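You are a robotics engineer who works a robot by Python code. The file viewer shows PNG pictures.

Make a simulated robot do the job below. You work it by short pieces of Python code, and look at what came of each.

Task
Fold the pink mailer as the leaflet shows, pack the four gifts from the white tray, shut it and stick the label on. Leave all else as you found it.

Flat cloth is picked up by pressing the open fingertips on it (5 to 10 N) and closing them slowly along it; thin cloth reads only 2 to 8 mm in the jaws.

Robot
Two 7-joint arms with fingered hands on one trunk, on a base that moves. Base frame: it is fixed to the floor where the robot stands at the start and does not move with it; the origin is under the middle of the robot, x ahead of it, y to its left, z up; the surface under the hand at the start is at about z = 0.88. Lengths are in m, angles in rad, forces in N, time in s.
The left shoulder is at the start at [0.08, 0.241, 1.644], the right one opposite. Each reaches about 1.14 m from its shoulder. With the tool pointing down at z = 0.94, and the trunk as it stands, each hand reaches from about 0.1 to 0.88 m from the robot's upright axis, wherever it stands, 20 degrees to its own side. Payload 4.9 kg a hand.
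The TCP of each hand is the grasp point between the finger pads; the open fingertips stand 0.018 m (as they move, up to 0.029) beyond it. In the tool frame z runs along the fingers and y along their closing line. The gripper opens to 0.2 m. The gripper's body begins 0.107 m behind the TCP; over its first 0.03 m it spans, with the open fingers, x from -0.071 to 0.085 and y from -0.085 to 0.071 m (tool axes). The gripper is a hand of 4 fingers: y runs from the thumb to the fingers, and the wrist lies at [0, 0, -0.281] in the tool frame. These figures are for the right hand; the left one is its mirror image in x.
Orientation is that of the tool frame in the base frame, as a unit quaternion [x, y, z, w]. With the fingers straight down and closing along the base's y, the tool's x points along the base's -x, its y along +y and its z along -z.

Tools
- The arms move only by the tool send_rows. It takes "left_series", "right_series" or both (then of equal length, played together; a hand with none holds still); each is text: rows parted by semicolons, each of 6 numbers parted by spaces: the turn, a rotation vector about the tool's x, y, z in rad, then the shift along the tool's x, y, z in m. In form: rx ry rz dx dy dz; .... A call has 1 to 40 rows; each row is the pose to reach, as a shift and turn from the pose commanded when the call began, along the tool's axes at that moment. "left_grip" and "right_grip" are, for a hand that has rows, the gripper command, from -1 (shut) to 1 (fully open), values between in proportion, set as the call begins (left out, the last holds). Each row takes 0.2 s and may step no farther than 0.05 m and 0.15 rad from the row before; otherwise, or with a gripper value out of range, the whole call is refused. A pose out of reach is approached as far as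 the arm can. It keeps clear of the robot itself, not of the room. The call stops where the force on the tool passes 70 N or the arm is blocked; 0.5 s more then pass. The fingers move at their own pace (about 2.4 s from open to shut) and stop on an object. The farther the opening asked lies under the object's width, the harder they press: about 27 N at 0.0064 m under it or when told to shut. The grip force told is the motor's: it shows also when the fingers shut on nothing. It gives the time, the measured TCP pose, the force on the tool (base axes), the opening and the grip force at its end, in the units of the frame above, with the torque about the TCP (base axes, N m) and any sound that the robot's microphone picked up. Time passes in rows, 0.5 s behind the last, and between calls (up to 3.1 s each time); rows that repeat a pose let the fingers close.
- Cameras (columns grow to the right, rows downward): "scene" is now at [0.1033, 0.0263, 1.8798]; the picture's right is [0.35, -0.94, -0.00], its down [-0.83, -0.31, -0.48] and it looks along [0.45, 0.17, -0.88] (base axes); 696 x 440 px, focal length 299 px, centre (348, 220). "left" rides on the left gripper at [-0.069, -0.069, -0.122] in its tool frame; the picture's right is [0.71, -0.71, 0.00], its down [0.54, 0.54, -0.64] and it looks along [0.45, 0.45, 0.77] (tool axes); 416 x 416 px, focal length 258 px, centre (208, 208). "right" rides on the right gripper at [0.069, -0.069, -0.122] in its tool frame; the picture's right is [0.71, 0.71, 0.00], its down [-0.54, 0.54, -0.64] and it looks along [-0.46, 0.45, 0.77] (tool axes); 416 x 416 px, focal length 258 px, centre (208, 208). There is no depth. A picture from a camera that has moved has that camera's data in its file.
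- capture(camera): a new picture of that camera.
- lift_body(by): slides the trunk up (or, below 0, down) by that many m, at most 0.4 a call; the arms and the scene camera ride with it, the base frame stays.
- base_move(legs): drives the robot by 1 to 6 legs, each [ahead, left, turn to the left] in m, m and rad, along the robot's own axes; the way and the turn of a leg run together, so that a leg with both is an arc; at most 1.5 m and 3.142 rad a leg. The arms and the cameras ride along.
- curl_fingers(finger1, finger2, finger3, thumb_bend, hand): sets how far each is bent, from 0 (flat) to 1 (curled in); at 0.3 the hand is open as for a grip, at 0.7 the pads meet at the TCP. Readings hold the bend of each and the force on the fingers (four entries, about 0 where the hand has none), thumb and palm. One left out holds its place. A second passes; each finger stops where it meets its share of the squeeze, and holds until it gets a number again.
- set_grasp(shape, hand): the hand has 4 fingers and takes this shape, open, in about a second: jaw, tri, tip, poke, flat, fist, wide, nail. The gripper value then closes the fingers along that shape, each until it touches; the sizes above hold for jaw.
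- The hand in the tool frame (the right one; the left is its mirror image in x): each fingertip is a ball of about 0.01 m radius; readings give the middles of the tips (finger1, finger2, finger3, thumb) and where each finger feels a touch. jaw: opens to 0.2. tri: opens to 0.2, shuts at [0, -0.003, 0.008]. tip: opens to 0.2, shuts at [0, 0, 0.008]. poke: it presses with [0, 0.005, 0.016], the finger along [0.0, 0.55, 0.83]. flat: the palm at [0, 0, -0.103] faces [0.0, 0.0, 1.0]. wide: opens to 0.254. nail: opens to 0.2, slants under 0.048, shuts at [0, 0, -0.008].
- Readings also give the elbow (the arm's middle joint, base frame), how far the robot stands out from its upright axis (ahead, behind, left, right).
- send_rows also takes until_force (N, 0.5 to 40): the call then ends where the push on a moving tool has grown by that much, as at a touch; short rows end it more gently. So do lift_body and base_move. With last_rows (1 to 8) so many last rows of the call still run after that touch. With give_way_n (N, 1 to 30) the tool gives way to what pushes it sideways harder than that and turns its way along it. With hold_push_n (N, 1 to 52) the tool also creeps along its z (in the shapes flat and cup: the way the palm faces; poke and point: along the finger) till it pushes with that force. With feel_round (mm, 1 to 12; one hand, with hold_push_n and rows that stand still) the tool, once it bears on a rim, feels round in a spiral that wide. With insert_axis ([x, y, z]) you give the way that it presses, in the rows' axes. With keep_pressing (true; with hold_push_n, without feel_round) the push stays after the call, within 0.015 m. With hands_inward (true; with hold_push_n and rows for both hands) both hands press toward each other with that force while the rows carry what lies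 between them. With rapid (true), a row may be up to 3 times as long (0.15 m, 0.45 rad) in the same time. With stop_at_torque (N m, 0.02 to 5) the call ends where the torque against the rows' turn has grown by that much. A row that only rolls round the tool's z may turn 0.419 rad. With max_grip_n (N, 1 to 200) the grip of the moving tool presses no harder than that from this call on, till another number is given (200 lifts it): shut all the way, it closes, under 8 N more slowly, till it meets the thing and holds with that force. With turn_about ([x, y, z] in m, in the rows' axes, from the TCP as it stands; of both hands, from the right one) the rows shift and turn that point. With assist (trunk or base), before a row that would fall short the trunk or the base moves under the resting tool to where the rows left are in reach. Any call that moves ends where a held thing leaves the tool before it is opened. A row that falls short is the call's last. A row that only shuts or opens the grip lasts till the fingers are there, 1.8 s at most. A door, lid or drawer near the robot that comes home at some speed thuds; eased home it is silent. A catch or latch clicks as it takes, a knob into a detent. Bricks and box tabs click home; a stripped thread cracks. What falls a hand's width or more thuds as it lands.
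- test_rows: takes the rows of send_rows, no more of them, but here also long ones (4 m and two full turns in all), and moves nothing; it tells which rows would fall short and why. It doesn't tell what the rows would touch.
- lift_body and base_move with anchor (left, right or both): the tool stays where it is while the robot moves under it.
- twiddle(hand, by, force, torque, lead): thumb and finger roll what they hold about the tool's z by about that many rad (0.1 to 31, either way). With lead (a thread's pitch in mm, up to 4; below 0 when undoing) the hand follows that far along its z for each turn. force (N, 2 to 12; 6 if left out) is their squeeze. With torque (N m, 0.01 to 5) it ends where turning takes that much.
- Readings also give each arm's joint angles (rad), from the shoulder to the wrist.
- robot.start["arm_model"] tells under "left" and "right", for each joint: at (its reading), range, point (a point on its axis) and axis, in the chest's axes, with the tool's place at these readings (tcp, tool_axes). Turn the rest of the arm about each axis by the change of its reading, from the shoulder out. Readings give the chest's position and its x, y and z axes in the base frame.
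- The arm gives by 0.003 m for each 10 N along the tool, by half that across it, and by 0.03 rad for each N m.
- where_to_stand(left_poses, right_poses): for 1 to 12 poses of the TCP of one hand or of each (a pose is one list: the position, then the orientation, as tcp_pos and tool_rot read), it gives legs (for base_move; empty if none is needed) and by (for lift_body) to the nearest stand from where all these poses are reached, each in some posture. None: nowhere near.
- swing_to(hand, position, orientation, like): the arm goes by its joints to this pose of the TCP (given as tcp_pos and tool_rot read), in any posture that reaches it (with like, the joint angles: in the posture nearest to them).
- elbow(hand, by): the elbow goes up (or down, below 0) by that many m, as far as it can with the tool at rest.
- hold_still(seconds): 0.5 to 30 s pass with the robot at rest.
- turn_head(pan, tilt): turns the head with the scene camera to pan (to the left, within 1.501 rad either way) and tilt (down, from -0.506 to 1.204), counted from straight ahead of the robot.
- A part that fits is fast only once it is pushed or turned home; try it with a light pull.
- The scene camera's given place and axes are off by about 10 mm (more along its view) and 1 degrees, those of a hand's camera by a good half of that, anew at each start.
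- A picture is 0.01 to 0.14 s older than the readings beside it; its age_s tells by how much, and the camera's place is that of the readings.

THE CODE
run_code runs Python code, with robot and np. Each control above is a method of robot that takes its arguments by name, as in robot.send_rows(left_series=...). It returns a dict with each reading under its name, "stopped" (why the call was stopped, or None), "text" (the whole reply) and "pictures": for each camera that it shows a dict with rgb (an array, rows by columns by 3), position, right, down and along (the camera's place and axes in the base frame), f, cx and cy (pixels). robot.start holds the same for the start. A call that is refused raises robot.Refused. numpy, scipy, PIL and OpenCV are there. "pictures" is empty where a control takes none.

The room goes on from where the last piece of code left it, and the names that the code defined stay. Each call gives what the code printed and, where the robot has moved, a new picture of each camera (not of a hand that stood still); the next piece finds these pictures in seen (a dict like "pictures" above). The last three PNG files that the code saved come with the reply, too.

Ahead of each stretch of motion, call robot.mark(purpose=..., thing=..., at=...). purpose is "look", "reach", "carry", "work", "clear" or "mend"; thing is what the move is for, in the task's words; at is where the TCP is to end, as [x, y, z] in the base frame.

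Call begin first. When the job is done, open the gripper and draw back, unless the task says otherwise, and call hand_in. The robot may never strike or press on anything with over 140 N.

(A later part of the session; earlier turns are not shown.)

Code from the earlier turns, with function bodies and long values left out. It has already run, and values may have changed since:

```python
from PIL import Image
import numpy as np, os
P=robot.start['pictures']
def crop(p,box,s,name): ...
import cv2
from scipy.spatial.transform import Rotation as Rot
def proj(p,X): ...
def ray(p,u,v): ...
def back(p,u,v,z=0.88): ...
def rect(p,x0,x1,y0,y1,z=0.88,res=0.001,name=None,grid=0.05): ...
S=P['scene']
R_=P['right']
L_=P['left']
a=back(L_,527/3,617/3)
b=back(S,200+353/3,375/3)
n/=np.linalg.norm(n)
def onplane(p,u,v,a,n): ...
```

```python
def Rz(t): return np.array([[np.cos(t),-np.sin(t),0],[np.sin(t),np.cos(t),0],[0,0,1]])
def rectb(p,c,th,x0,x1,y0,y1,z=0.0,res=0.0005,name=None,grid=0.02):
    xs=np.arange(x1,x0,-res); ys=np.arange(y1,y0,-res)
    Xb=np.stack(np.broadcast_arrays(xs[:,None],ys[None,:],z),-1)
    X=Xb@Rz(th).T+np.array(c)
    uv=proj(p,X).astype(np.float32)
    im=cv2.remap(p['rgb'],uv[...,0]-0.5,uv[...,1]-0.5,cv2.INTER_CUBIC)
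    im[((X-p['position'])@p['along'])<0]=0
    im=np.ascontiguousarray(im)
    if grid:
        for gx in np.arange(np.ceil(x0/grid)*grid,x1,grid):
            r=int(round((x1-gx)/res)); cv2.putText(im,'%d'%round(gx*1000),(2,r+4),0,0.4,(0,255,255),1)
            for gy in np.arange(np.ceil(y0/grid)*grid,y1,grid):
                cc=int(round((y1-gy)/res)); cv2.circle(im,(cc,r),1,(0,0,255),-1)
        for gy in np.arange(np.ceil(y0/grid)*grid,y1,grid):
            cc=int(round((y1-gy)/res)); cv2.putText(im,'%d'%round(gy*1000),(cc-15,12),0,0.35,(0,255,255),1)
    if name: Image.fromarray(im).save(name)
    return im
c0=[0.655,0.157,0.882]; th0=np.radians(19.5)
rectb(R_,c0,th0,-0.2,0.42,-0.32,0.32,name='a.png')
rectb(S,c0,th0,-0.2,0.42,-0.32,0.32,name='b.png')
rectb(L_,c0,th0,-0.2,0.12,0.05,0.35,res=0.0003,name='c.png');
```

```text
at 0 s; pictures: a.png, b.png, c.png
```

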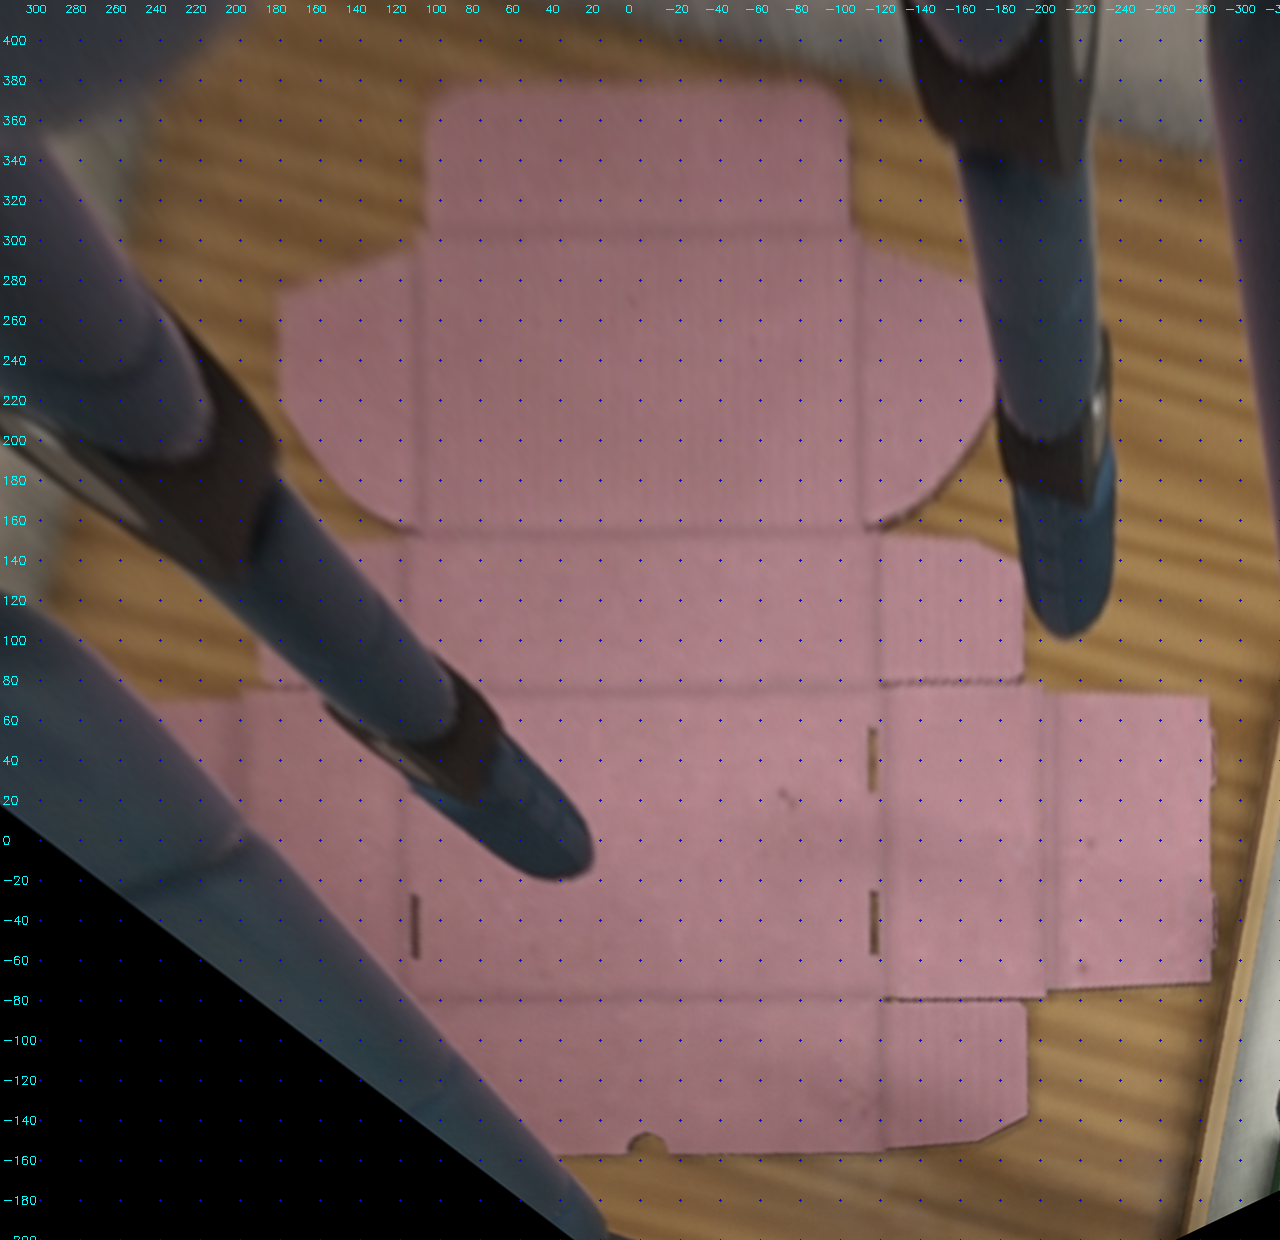

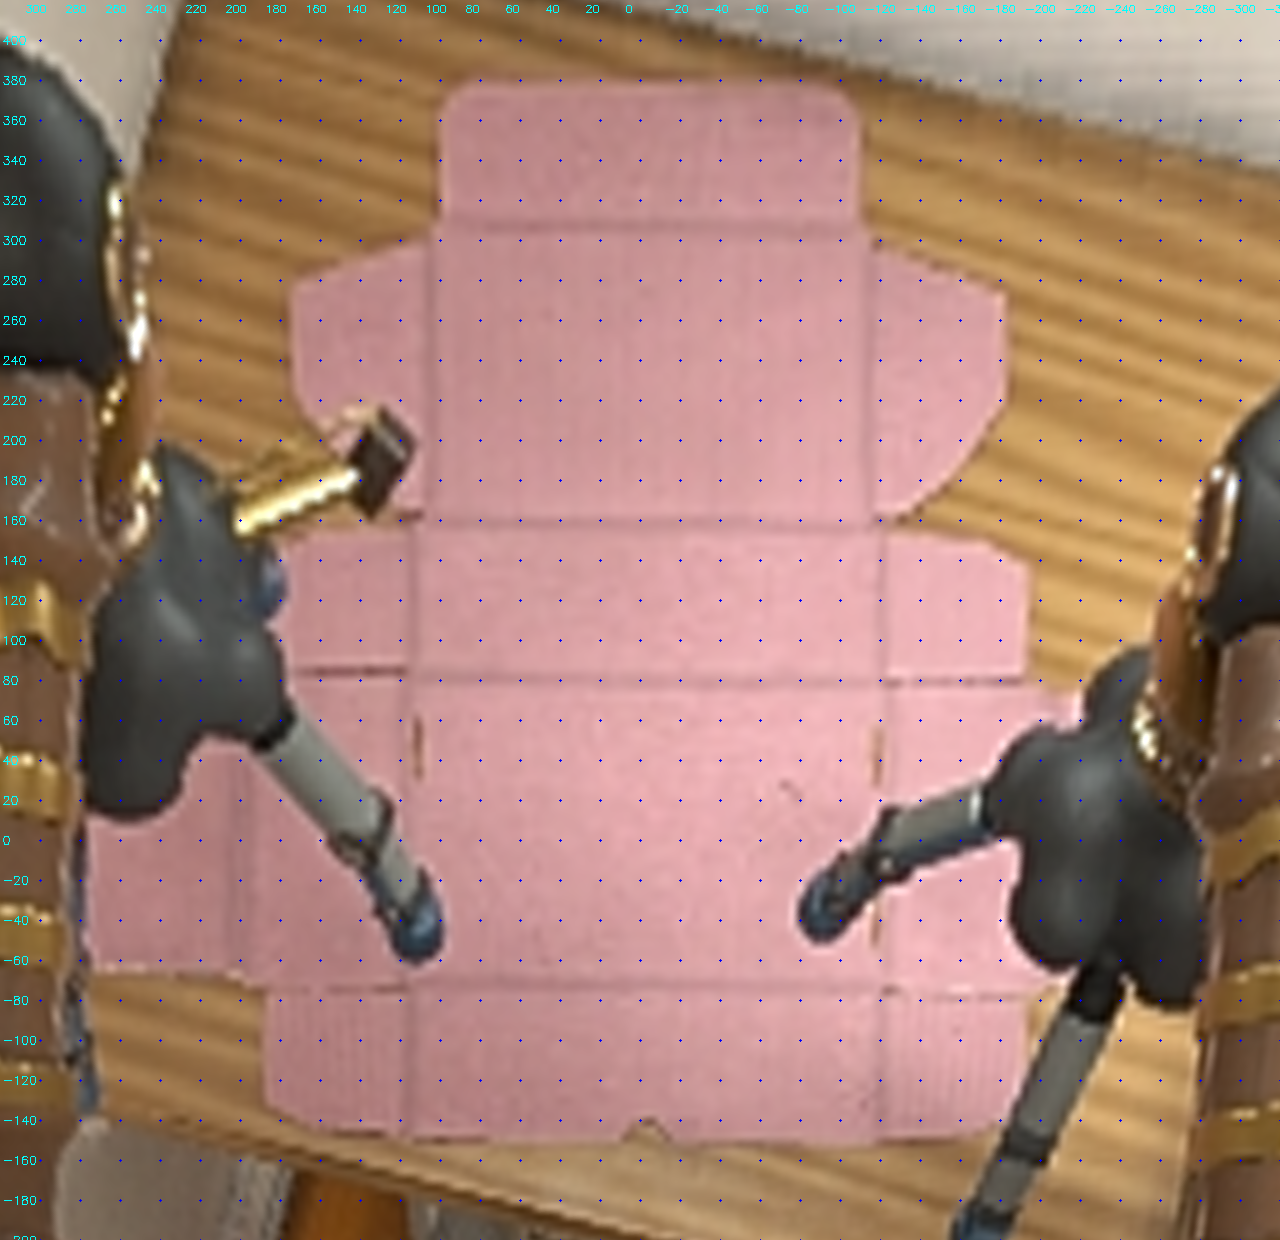

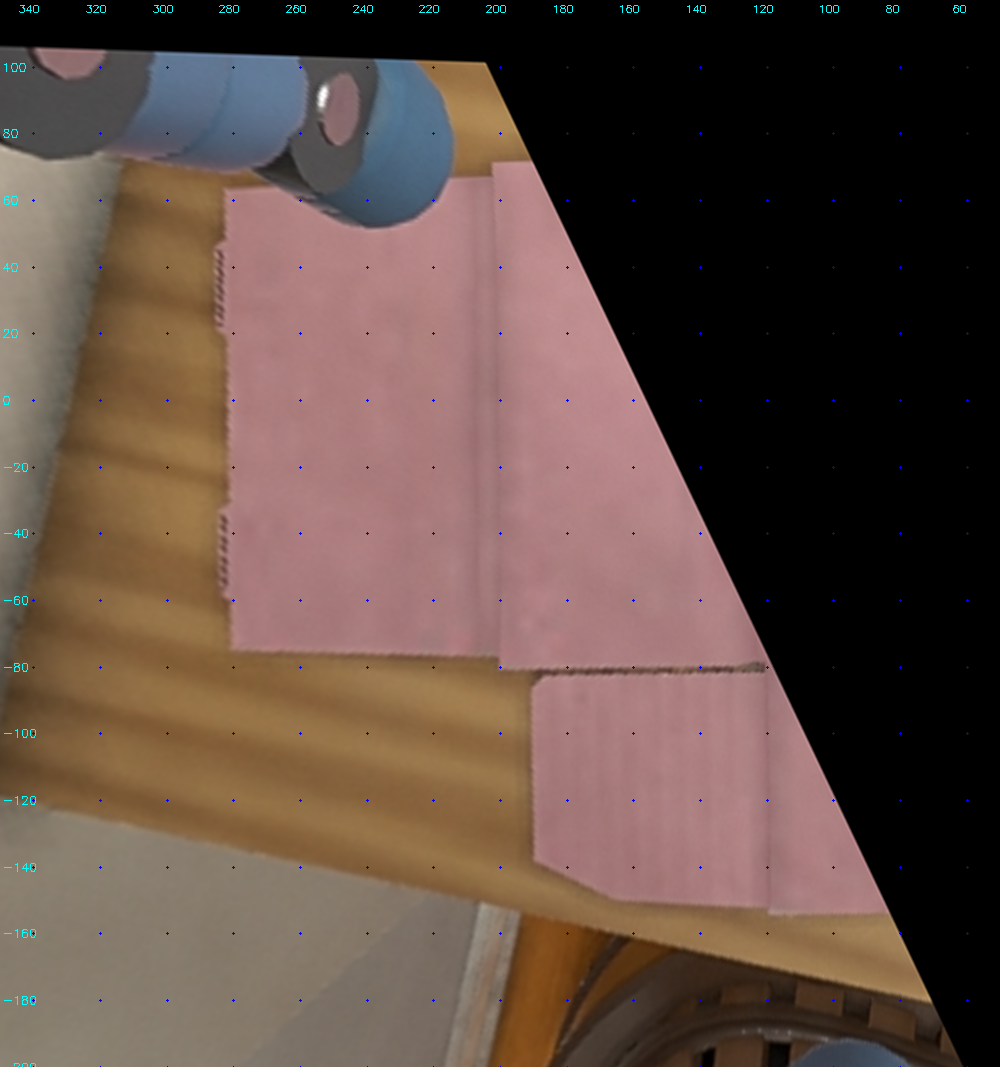

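```python
ims=[robot.capture(camera='scene') for i in range(6)]
print(ims[0].keys())
A=np.mean([i['pictures']['scene']['rgb'].astype(np.float32) for i in ims],0)
print(np.std([i['pictures']['scene']['rgb'].astype(np.float32) for i in ims],0).mean())
src=np.float32([[450+232/7,110+75/7],[450+1122/7,110+238/7],[450+830/7,110+722/7],[450+55/7,110+565/7]])-0.5
H=cv2.getPerspectiveTransform(src,np.float32([[0,0],[1500,0],[1500,900],[0,900]]))
W=cv2.warpPerspective(A,H,(1500,900),flags=cv2.INTER_LANCZOS4)
Image.fromarray(np.clip(W,0,255).astype(np.uint8)).save('a.png')
print(robot.test_rows(left_series='0 0 0 -0.1 -0.1 0.1'))
```

```text
dict_keys(['stopped', 'text', 'taken', 'pictures'])
0.6995157
{'stopped': None, 'text': 'every row is in reach\nleft fingertips at the last pose, as now bent (base frame): [[0.7, 0.222, 0.939], [0.59, 0.332, 0.939], [0.48, 0.222, 0.939], [0.59, 0.112, 0.939]]', 'every row is in reach': '', 'left fingertips at the last pose, as now bent (base frame)': [[0.7, 0.222, 0.939], [0.59, 0.332, 0.939], [0.48, 0.222, 0.939], [0.59, 0.112, 0.939]], 'pictures': {}}
at 0 s; pictures: scene, a.png
```

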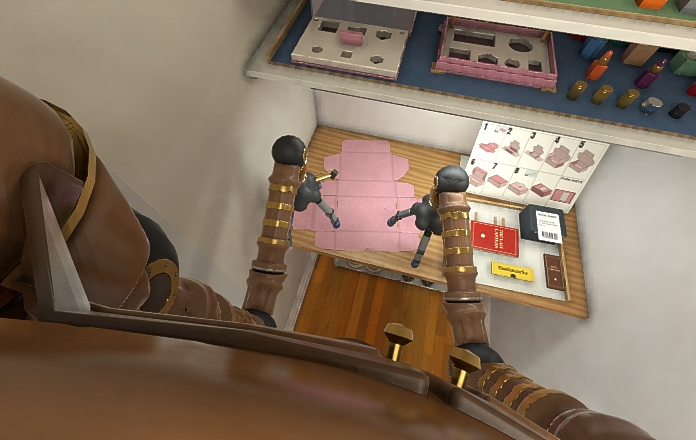

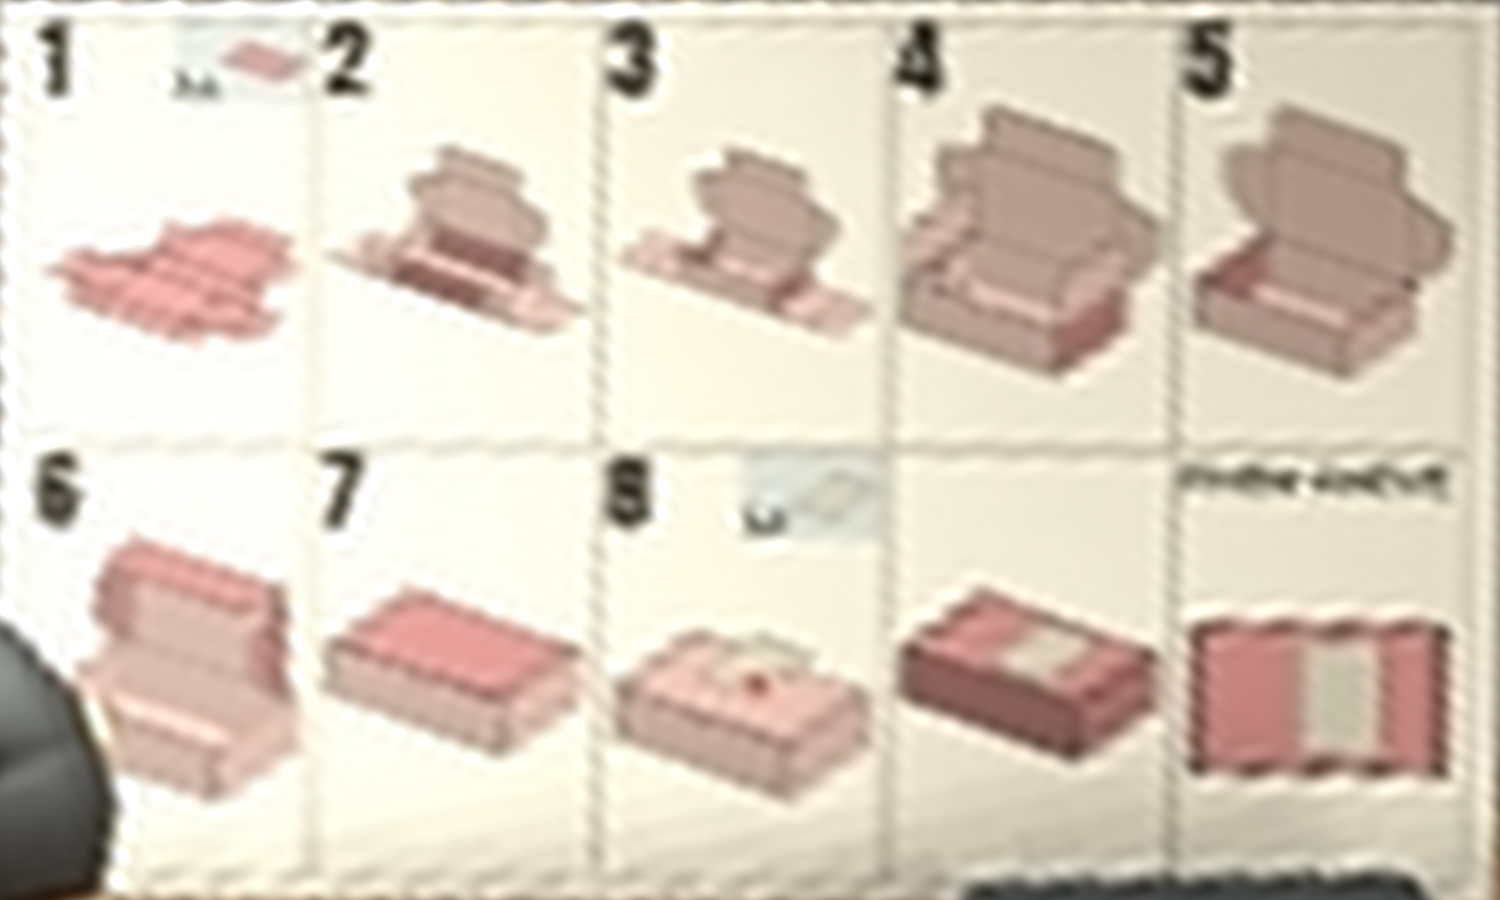

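```python
from scipy.spatial.transform import Slerp
ZT=0.88
def Rx(t): return Rot.from_rotvec([t,0,0]).as_matrix()
def Ry(t): return Rot.from_rotvec([0,t,0]).as_matrix()
rad=np.radians
RD=np.diag([-1.,1.,-1.])
def ori(az,tilt=0.,lean_az=None):
    """tool y (thumb->fingers) at azimuth az deg; fingers point tilt deg off the vertical toward lean_az"""
    if lean_az is None: lean_az=az
    R=Rz(rad(az-90))@RD
    ax=np.array([np.sin(rad(lean_az)),-np.cos(rad(lean_az)),0])
    return Rot.from_rotvec(ax*rad(tilt)).as_matrix()@R
def meas(r,h): return (np.array(r[h+'_tcp_pos'],float),Rot.from_quat(r[h+'_tool_rot']).as_matrix())
CMD={h:meas(robot.start,h) for h in ('left','right')}
LAST=dict(robot.start)
def rows_text(start,poses):
    p0,R0=start; out=[]
    for p,R in poses:
        rv=Rot.from_matrix(R0.T@R).as_rotvec(); d=R0.T@(np.asarray(p)-p0)
        out.append(' '.join('%.5f'%x for x in (*rv,*d)))
    return '; '.join(out)
def dense(way,blend=0.0):
    Ps=[np.asarray(way[0][0],float)];Rs=[way[0][1]]
    for (pa,Ra),(pb,Rb) in zip(way[:-1],way[1:]):
        rv=Rot.from_matrix(Ra.T@Rb).as_rotvec(); L=max(np.linalg.norm(np.asarray(pb)-pa),np.linalg.norm(rv)/3)
        n=max(1,int(np.ceil(L/0.002)))
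        for i in range(1,n+1):
            Ps.append(np.asarray(pa)+(np.asarray(pb)-pa)*i/n); Rs.append(Ra@Rot.from_rotvec(rv*i/n).as_matrix())
    Ps=np.array(Ps); Q=Rot.from_matrix(np.array(Rs)).as_quat()
    for i in range(1,len(Q)):
        if Q[i]@Q[i-1]<0: Q[i]=-Q[i]
    k=int(blend/0.002)
    if k>0:
        P2=Ps.copy();Q2=Q.copy()
        for i in range(len(Ps)):
            w=min(k,i,len(Ps)-1-i); P2[i]=Ps[i-w:i+w+1].mean(0); Q2[i]=Q[i-w:i+w+1].mean(0)
        Ps,Q=P2,Q2/np.linalg.norm(Q2,axis=1)[:,None]
    return Ps,Rot.from_quat(Q)
def path(start,way,step=0.035,rstep=0.125,blend=0.02,n=None,ease=True):
    Ps,Rs=dense([start]+list(way),blend)
    dp=np.linalg.norm(np.diff(Ps,axis=0),axis=1)/step; dr=(Rs[:-1].inv()*Rs[1:]).magnitude()/rstep
    s=np.r_[0,np.cumsum(np.maximum(np.maximum(dp,dr),1e-9))]
    if n is None: n=max(1,int(np.ceil(s[-1]+(1 if ease and s[-1]>2 else 0))))
    w=np.ones(n)
    if ease and n>=4: w[0]=w[-1]=0.5
    t=np.cumsum(w)/w.sum()*s[-1]; t[-1]=s[-1]
    sl=Slerp(s,Rs); t=np.clip(t,0,s[-1])
    return [(np.array([np.interp(x,s,Ps[:,j]) for j in range(3)]),sl(x).as_matrix()) for x in t]
def show(r,hands=('left','right')):
    print('t',r.get('time'),'stopped:',r.get('stopped'))
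    for h in hands:
        if h+'_tcp_pos' not in r: continue
        print(' ',h,'tcp',r[h+'_tcp_pos'],'F',r[h+'_force'],'M',r.get(h+'_moment'),'w',r[h+'_grip_width'],'ff',r.get(h+'_finger forces'),'\n     q',r.get(h+'_joint angles'),'elb',r.get(h+'_elbow'))
    known=set(robot.start.keys())
    ex={k:v for k,v in r.items() if k not in known}
    if ex: print('  extra',ex)
def go(left=None,right=None,quiet=False,**kw):
    global LAST
    n=max(len(left or []),len(right or []))
    a=dict(kw)
    ps={}
    for h,ps_ in (('left',left),('right',right)):
        if ps_:
            ps_=list(ps_)+[ps_[-1]]*(n-len(ps_)); ps[h]=ps_; a[h+'_series']=rows_text(CMD[h],ps_)
    r=robot.send_rows(**a); LAST=r
    for h in ps:
        m=meas(r,h)
        if r['stopped'] or np.linalg.norm(m[0]-ps[h][-1][0])>0.012: CMD[h]=m
        else: CMD[h]=ps[h][-1]
    if not quiet: show(r,ps.keys())
    return r
def test(left=None,right=None):
    a={}; n=max(len(left or []),len(right or []))
    for h,ps_ in (('left',left),('right',right)):
        if ps_: a[h+'_series']=rows_text(CMD[h],list(ps_)+[ps_[-1]]*(n-len(ps_)))
    print(robot.test_rows(**a)['text'])
class Fr:
    def __init__(s,c,deg): s.c=np.array(c,float); s.deg=deg; s.R=Rz(rad(deg))
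    def w(s,*X): return s.c+s.R@np.array(X if len(X)==3 else X[0],float)
    def b(s,p): return s.R.T@(np.asarray(p)-s.c)
    def o(s,az,tilt=0.,lean=None): return ori(az+s.deg,tilt,None if lean is None else lean+s.deg)
ROOM=Fr([0.461,0.15,ZT],6.7)
B0=Fr([0.654,0.153,ZT],19.5); B1=Fr(ROOM.w(0.10,-0.012,0),6.7)
POKE=np.array([0,0.0,0.008])
def at_tip(p,R,off=POKE): return (np.asarray(p)-R@off,R)
print(ori(90).round(2), ori(0,30).round(2))
# holder: tool y at azimuth -45 in box axes puts the left camera toward the robot
Rh=B0.o(-45); print('cam dir',B0.R.T@Rh@np.array([-1,-1,0]))
test(left=[(B0.w(0.01,0.06,0.05),Rh),(B0.w(0.01,0.06,0.02),Rh),(B1.w(0.01,0.06,0.02),B1.o(-45))])
for az in (0,20,40):
  for tl in (35,50):
    print(az,tl); Rr=B1.o(az,tl)
    test(right=[at_tip(B1.w(-0.19,-0.07,0.06),Rr),at_tip(B1.w(-0.19,-0.07,-0.03),Rr),at_tip(B1.w(-0.14,-0.07,-0.02),Rr)])
```

```text
[[-1.  0.  0.]
 [ 0.  1.  0.]
 [ 0.  0. -1.]] [[-0.    0.87  0.5 ]
 [ 1.    0.    0.  ]
 [-0.    0.5  -0.87]]
cam dir [-1.41421356e+00 -4.44089210e-16  0.00000000e+00]
every row is in reach
left fingertips at the last pose, as now bent (base frame): [[0.496, 0.124, 0.893], [0.65, 0.142, 0.894], [0.632, 0.297, 0.894], [0.477, 0.278, 0.893]]
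0 35
every row is in reach
right fingertips at the last pose, as now bent (base frame): [[0.417, 0.172, 0.86], [0.518, 0.074, 0.922], [0.442, -0.045, 0.86], [0.34, 0.053, 0.796]]
0 50
every row is in reach
right fingertips at the last pose, as now bent (base frame): [[0.417, 0.172, 0.86], [0.499, 0.071, 0.943], [0.442, -0.045, 0.86], [0.359, 0.055, 0.775]]
20 35
every row is in reach
right fingertips at the last pose, as now bent (base frame): [[0.38, 0.161, 0.86], [0.509, 0.103, 0.922], [0.478, -0.034, 0.86], [0.349, 0.023, 0.796]]
20 50
every row is in reach
right fingertips at the last pose, as now bent (base frame): [[0.38, 0.161, 0.86], [0.492, 0.095, 0.943], [0.478, -0.034, 0.86], [0.366, 0.031, 0.775]]
40 35
every row is in reach
right fingertips at the last pose, as now bent (base frame): [[0.35, 0.138, 0.86], [0.49, 0.128, 0.922], [0.509, -0.012, 0.86], [0.368, -0.002, 0.797]]
40 50
every row is in reach
right fingertips at the last pose, as now bent (base frame): [[0.35, 0.138, 0.86], [0.477, 0.114, 0.943], [0.509, -0.012, 0.86], [0.381, 0.012, 0.775]]
at 0 s; pictures: scene
```

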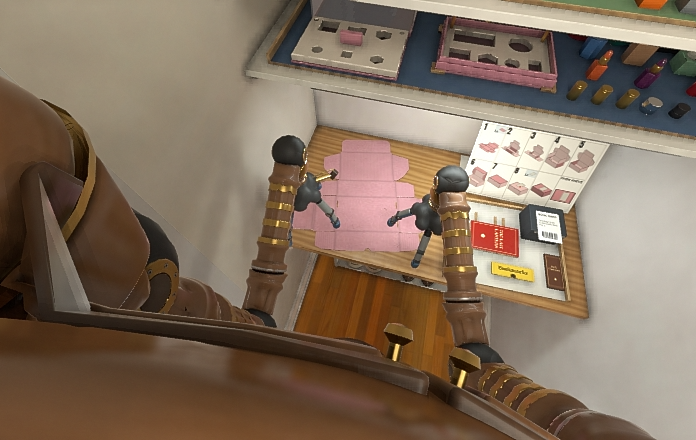

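```python
robot.mark(purpose='reach',thing='front wall of the pink mailer',at=list(at_tip(B1.w(-0.2,-0.08,0.05),B1.o(10,40))[0]))
r=robot.set_grasp(shape='poke',hand='right'); print(r['text'])
```

```text
time: 1.6
left_tcp_pos: [0.4918, 0.3222, 1.0456]
left_tool_rot: [0.0, 1.0, -0.001, -0.001]
left_force: [0.8, 0.3, -0.3]
left_moment: [-0.03, -0.01, 0.04]
left_grip_width: 0.1998
left_grip_force: 0.1
left_shape: jaw
left_bend: [0.3, 0.3, 0.3, 0.3]
left_finger forces: [0.0, 0.1, 0.1, 0.1, 0.1, 0.1]
left_fingertips: [[-0.1101, 0.001, 0.008], [0.0006, 0.1109, 0.008], [0.11, -0.0007, 0.0077], [-0.0003, -0.1099, 0.0076]]
left_joint angles: [0.18, -0.04, 0.016, 2.037, 0.002, -1.995, 1.375]
left_elbow: [0.104, 0.2466, 1.1938]
right_tcp_pos: [0.5852, -0.0586, 1.0026]
right_tool_rot: [0.0, 1.0, -0.001, -0.001]
right_force: [-0.5, -0.5, 0.3]
right_moment: [0.0, 0.02, -0.01]
right_grip_width: 0.0
right_grip_force: 0.1
right_shape: poke
right_bend: [0.75, 0.75, 0.75, 0.83]
right_finger forces: [0.0, 0.0, 0.1, 0.0, 0.0, 0.0]
right_fingertips: [[0.0317, 0.0004, -0.0358], [-0.0005, 0.0318, -0.0351], [-0.0323, 0.0, -0.0362], [0.0008, 0.0003, 0.0078]]
right_joint angles: [-0.175, 0.192, -0.204, 1.656, 0.038, -1.843, -1.187]
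right_elbow: [0.1996, -0.2081, 1.2119]
trunk travel left (down, up): [-0.662, 0.178]
robot x, y, heading: [-0.0007, 0.0038, -0.0]
stands out: [0.691, 0.3, 0.443, 0.33]
chest position: [0.0051, 0.002, 1.6442]
chest axes: [[1.0, 0.0, -0.003], [0.0, 1.0, -0.0007], [0.003, 0.0007, 1.0]]
head pan, tilt: [0.354, 1.073]
at 2 s; pictures: scene, right
```

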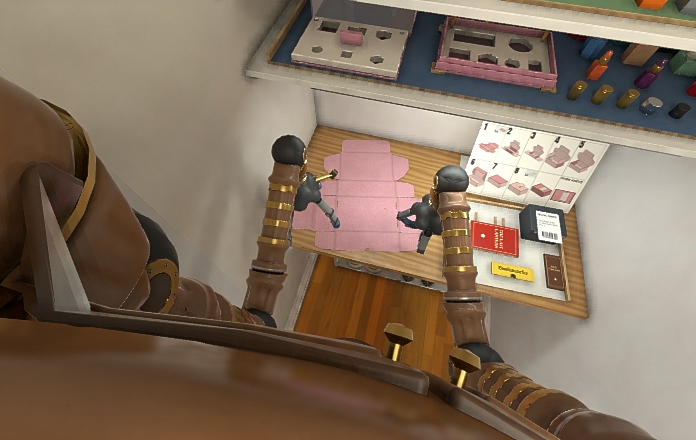

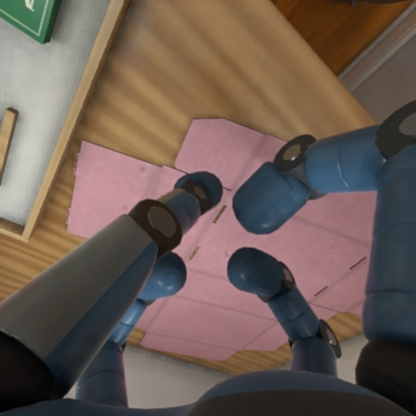

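```python
pk=seen['right']
crop(pk,(0,0,416,416),3,'a.png')
def toolcam(p,r,h):
    t,R=meas(r,h); return dict(position=R.T@(p['position']-t),right=R.T@p['right'],down=R.T@p['down'],along=R.T@p['along'],f=p['f'],cx=p['cx'],cy=p['cy'])
TC=toolcam(R_,robot.start,'right'); print(TC)
print(proj(TC,np.array(r['right_fingertips']))*3)
print(proj(TC,np.array(robot.start['right_fingertips']))*3)
print(back(pk,6,110),back(pk,0,180),back(pk,48,43,0.9),back(pk,28,238,0.9))
```

```text
{'position': array([ 0.06984006, -0.0683    , -0.11996056]), 'right': array([ 7.06702187e-01,  7.07500000e-01, -3.86597813e-04]), 'down': array([-0.54231591,  0.5413    , -0.64258592]), 'along': array([-0.45433329,  0.4543    ,  0.76619287]), 'f': 258.1, 'cx': 208.0, 'cy': 208.0}
[[772.10957522 649.97088371]
 [738.57167708 829.46381308]
 [493.35946351 834.72663749]
 [622.52471267 587.691755  ]]
[[1145.82901582  161.08642323]
 [ 902.81863036  812.95066384]
 [ 337.97901779  814.90548354]
 [  72.1757933   157.58958103]]
[ 0.70727995 -0.20013692  0.88      ] [ 0.79444118 -0.17754425  0.88      ] [ 0.61828609 -0.18945189  0.9       ] [ 0.83922902 -0.11935088  0.9       ]
at 2 s; pictures: a.png
```

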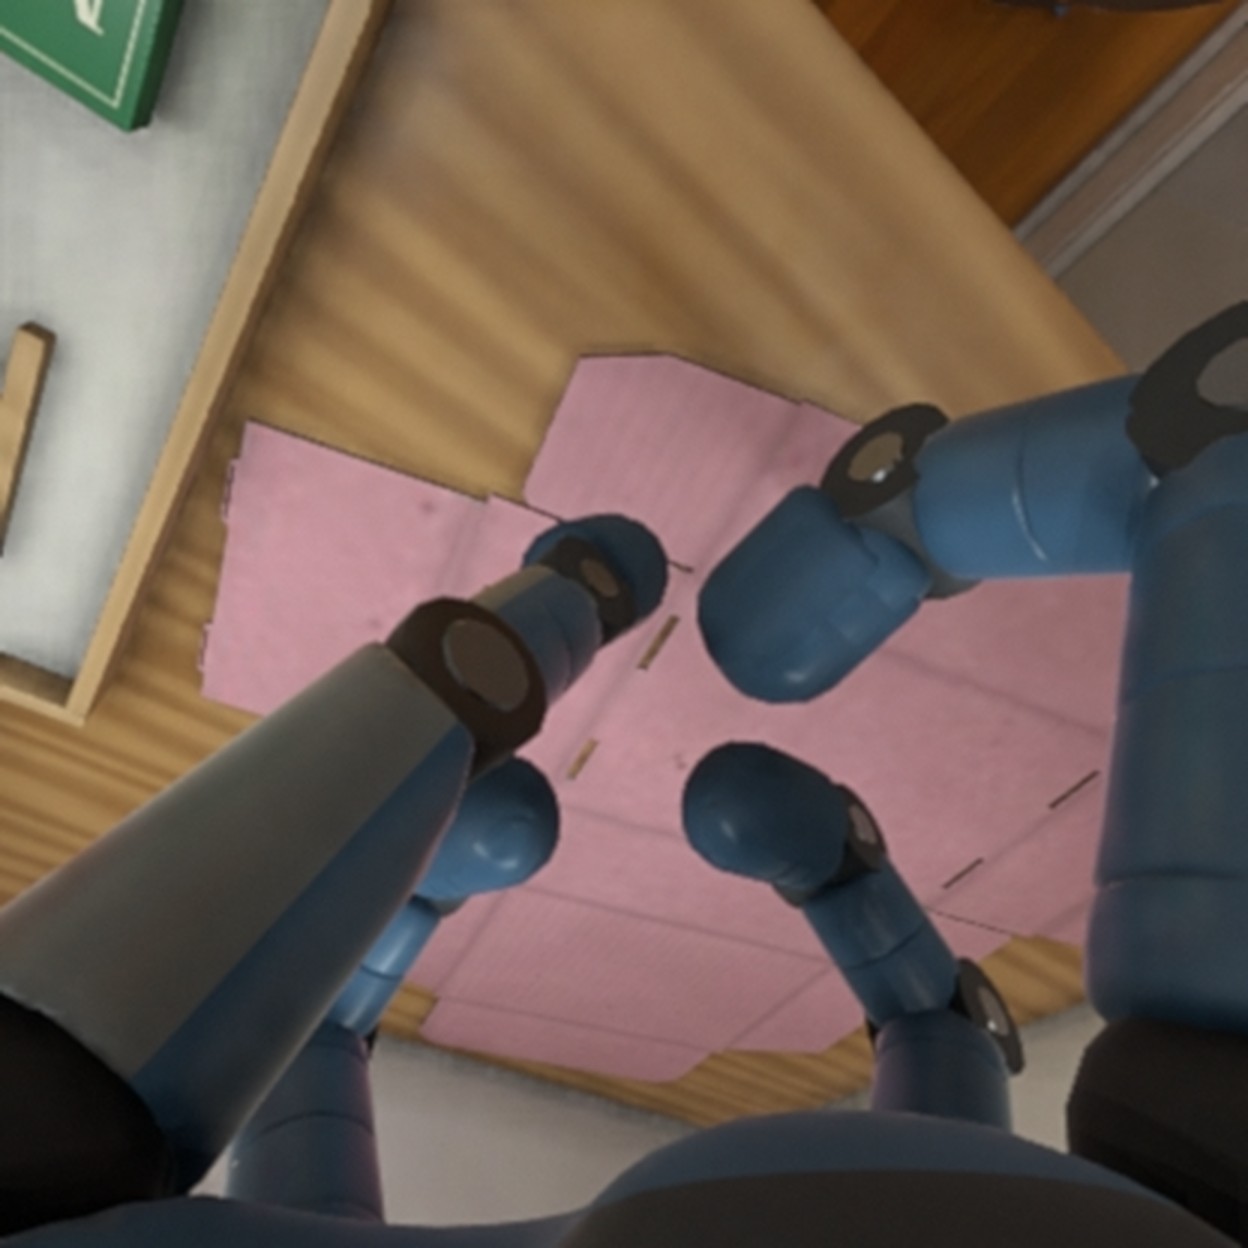

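```python
ex,ey,ez=np.eye(3)
def pl(u,v,ax,val): return onplane(TC,u/3,v/3,ax*val,ax).round(4)
print('poke thumb',pl(598,577,ex,0.010),pl(486,665,ex,0.0115))
print('poke f1',pl(876,458,ey,-0.010),pl(1240,365,ey,-0.0115))
print('poke f2',pl(862,825,ex,0.010),pl(990,1010,ex,0.0115))
print('open f1',pl(1220,140,ey,-0.010))
print('open thumb',pl(22,155,ex,0.010))
print('open f2',pl(966,884,ex,0.010),pl(1012,1042,ex,0.0115))
print('open f3',pl(276,886,ey,-0.010),pl(236,1040,ey,-0.0115))
```

```text
poke thumb [ 0.01   -0.0148 -0.0117] [ 0.0115 -0.0341 -0.0498]
poke f1 [ 0.0588 -0.01   -0.0273] [ 0.0895 -0.0115 -0.0533]
poke f2 [ 0.01    0.0603 -0.0251] [ 0.0115  0.0898 -0.0534]
open f1 [ 0.1077 -0.01   -0.0169]
open thumb [ 0.01   -0.1058 -0.0175]
open f2 [ 0.01    0.1067 -0.0184] [ 0.0115  0.0952 -0.0577]
open f3 [-0.1045 -0.01   -0.0198] [-0.0901 -0.0115 -0.0587]
at 2 s; pictures: none, as the robot has not moved
```

```python
KN=np.array([0.055,-0.131]);L1,L2,L3=0.081,0.042,0.027
def finger2d(tip,dj):
    d=dj-KN; D=min(np.linalg.norm(d),L1+L2-1e-6); a=(L1**2-L2**2+D*D)/(2*D); hh=np.sqrt(max(L1**2-a*a,0)); u=d/np.linalg.norm(d)
    return [KN,KN+a*u+hh*np.array([u[1],-u[0]]),dj,tip]
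def jawf(w): 
    t=np.array([w/2+0.01,0.008]); return finger2d(t,t+np.array([0,-L3]))
CURL=[KN,np.array([0.09,-0.054]),np.array([0.06,-0.026]),np.array([0.032,-0.036])]
PTH=[KN,np.array([0.034,-0.051]),np.array([0.015,-0.013]),np.array([0,0.008])]
def hand_sph(h,fingers):
    sx=1 if h=='right' else -1
    dirs=[np.array([sx,0,0.]),ey,np.array([-sx,0,0.]),-ey]; out=[];nm=[]
    for k,(d,f) in enumerate(zip(dirs,fingers)):
        for j,rr in enumerate((0.0135,0.0115,0.0105)):
            for t in np.linspace(0,1,7 if j==0 else 4)[1:]:
                q=f[j]+(f[j+1]-f[j])*t; out.append([*(d*q[0]+ez*q[1]),rr]); nm.append(['f1','f2','f3','th'][k]+'pmd'[j])
        out.append([*(d*0.045+ez*-0.135),0.028]); nm.append('kn')
    out.append([0,0,-0.15,0.05]);nm.append('palm')
    for z in (-0.2,-0.24,-0.281): out.append([0,0,z,0.05]);nm.append('wrist')
    out.append([sx*0.072,-0.072,-0.128,0.018]);nm.append('cam')
    out.append([sx*0.05,-0.05,-0.15,0.012]);nm.append('cam')
    return np.array(out),nm
def POK(h): return hand_sph(h,[CURL,CURL,CURL,PTH])
def JAW(h,w): return hand_sph(h,[jawf(w)]*4)
def wsph(model,pose): s=model[0].copy(); s[:,:3]=s[:,:3]@pose[1].T+pose[0]; return s
def hh_clear(mA,pA,mB,pB):
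    a=wsph(mA,pA);b=wsph(mB,pB); d=np.linalg.norm(a[:,None,:3]-b[None,:,:3],axis=2)-a[:,3,None]-b[None,:,3]
    i,j=np.unravel_index(d.argmin(),d.shape); return round(d.min(),3),mA[1][i],mB[1][j]
def box_d(P_,lo,hi):
    q=np.maximum(np.array(lo)-P_,P_-np.array(hi)); return np.linalg.norm(np.maximum(q,0),axis=1)+np.minimum(q.max(1),0)
OBS=dict(table=([0,-0.8,-0.035],[0.63,0.31,0]),wall=([-0.25,0.306,-1],[0.7,0.5,1.5]),rwall=([-0.3,-1,-1],[0.7,-0.79,1.5]),backw=([0.61,-1,-1],[1,1,2]),shelf=([0.18,-1,0.51],[0.7,1,0.56]),trayrim=([0.03,-0.326,0],[0.41,-0.315,0.022]))
def room_clear(model,poses,skip=()):
    res={}
    for k,ps in enumerate(poses):
        s=wsph(model,ps); Pb=(s[:,:3]-ROOM.c)@ROOM.R
        for n,(lo,hi) in OBS.items():
            d=box_d(Pb,lo,hi)-s[:,3]; i=d.argmin()
            if n not in skip and d[i]<0.04 and (n not in res or d[i]<res[n][0]): res[n]=(round(float(d[i]),3),model[1][i],k)
    return res
Lh=(B0.w(0.01,0.06,0.036),B0.o(-45))
Rpre=at_tip(B1.w(-0.195,-0.075,0.035),B1.o(10,40))
pl_=path(CMD['left'],[(B0.w(0.0,0.07,0.085),B0.o(-42)),Lh],blend=0.03)
pr_=path(CMD['right'],[Rpre],n=len(pl_))
print(len(pl_),room_clear(JAW('left',0.2),pl_),room_clear(POK('right'),pr_),min(hh_clear(JAW('left',0.12),a,POK('right'),b) for a,b in zip(pl_,pr_)))
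print(hh_clear(JAW('left',0.06),(B1.w(0.01,0.06,0.02),B1.o(-45)),POK('right'),Rpre))
test(left=pl_,right=pr_)
robot.mark(purpose='reach',thing='base of the pink mailer',at=list(B0.w(0.01,0.06,0.02)))
r=go(left=pl_,right=pr_,left_grip=-0.4)
print(r['left_fingertips'])
```

```text
18 {'wall': (0.023, 'f2m', 0), 'table': (0.018, 'f1d', 17)} {} (np.float64(0.111), 'cam', 'f2p')
(np.float64(0.118), 'cam', 'f2p')
every row is in reach
left fingertips at the last pose, as now bent (base frame): [[0.595, 0.113, 0.909], [0.742, 0.165, 0.91], [0.69, 0.312, 0.91], [0.543, 0.26, 0.909]]
right fingertips at the last pose, as now bent (base frame): [[0.339, 0.074, 0.948], [0.372, 0.051, 0.968], [0.357, 0.012, 0.948], [0.375, 0.052, 0.915]]
t 6.8 stopped: None
  left tcp [0.6437, 0.2138, 0.9157] F [-0.6, -0.2, 0.0] M [-0.02, -0.01, -0.05] w 0.0602 ff [0.0, 0.0, 0.1, 0.1, 0.1, 0.0] 
     q [0.089, 0.243, -0.178, 1.379, 0.044, -1.613, -0.36] elb [0.225, 0.2486, 1.2211]
  right tcp [0.3706, 0.0503, 0.9207] F [-0.9, 0.0, 0.1] M [0.0, -0.04, 0.01] w 0.0 ff [0.1, 0.1, 0.0, 0.0, 0.0, 0.1] 
     q [-0.208, -0.524, -0.489, 1.885, -0.585, -0.785, 0.548] elb [-0.1149, -0.2597, 1.2385]
  extra {"left joints allow a turn about the tool's z of": [2.793, -3.491], "right joints allow a turn about the tool's z of": [0.0, -4.363]}
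[[-0.0391, 0.0003, 0.0076], [0.0003, 0.0385, 0.0087], [0.0392, 0.0004, 0.0085], [-0.0003, -0.0399, 0.0079]]
at 7 s; pictures: scene, right, left
```

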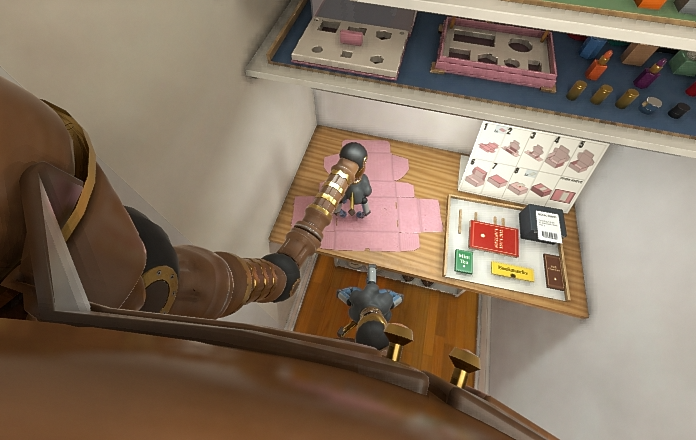

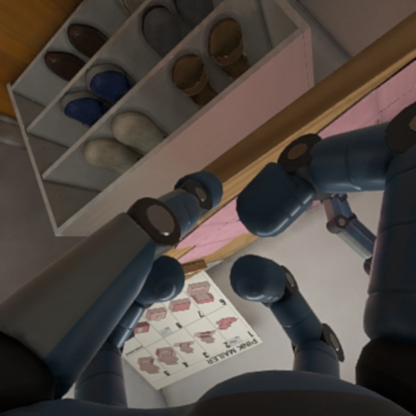

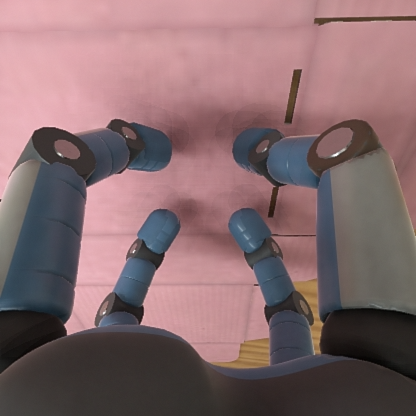

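```python
def upright(p,name,s=3,target=None,fov=None,size=1100):
    """re-project a picture so that world up is up; optionally aimed at a target point"""
    al=p['along'] if target is None else (np.asarray(target)-p['position']); al=al/np.linalg.norm(al)
    up=ez if abs(al[2])<0.93 else ROOM.R[:,0]
    rt=np.cross(al,up); rt/=np.linalg.norm(rt); dn=np.cross(al,rt)
    f=p['f']*s if fov is None else size/2/np.tan(rad(fov/2))
    q=dict(position=p['position'],right=rt,down=dn,along=al,f=f,cx=size/2,cy=size/2)
    u,v=np.meshgrid(np.arange(size)+0.5,np.arange(size)+0.5)
    D=al+rt*((u-size/2)/f)[...,None]+dn*((v-size/2)/f)[...,None]
    uv=proj(p,p['position']+D).astype(np.float32)
    im=cv2.remap(p['rgb'],uv[...,0]-0.5,uv[...,1]-0.5,cv2.INTER_CUBIC); im[(D@p['along'])<0]=0
    q['rgb']=im
    if name: Image.fromarray(im).save(name)
    return q
upright(seen['right'],'a.png',target=B0.w(-0.1,-0.05,0.02),fov=80)
crop(seen['left'],(0,0,416,416),3,'b.png')
rect(seen['scene'],0.35,1.1,-0.7,0.55,name='c.png')
TL=toolcam(L_,robot.start,'left')
def pll(u,v,ax,val): return onplane(TL,u,v,ax*val,ax).round(4)
print(pll(130,133,ey,-0.01),pll(67,149,ey,-0.0115),pll(264,145,ex,-0.01),pll(334,141,ex,-0.0115))
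```

```text
[-0.0585 -0.01   -0.0134] [-0.0725 -0.0115 -0.0501] [-0.01   -0.0479 -0.0101] [-0.0115 -0.0711 -0.0428]
at 7 s; pictures: a.png, b.png, c.png
```

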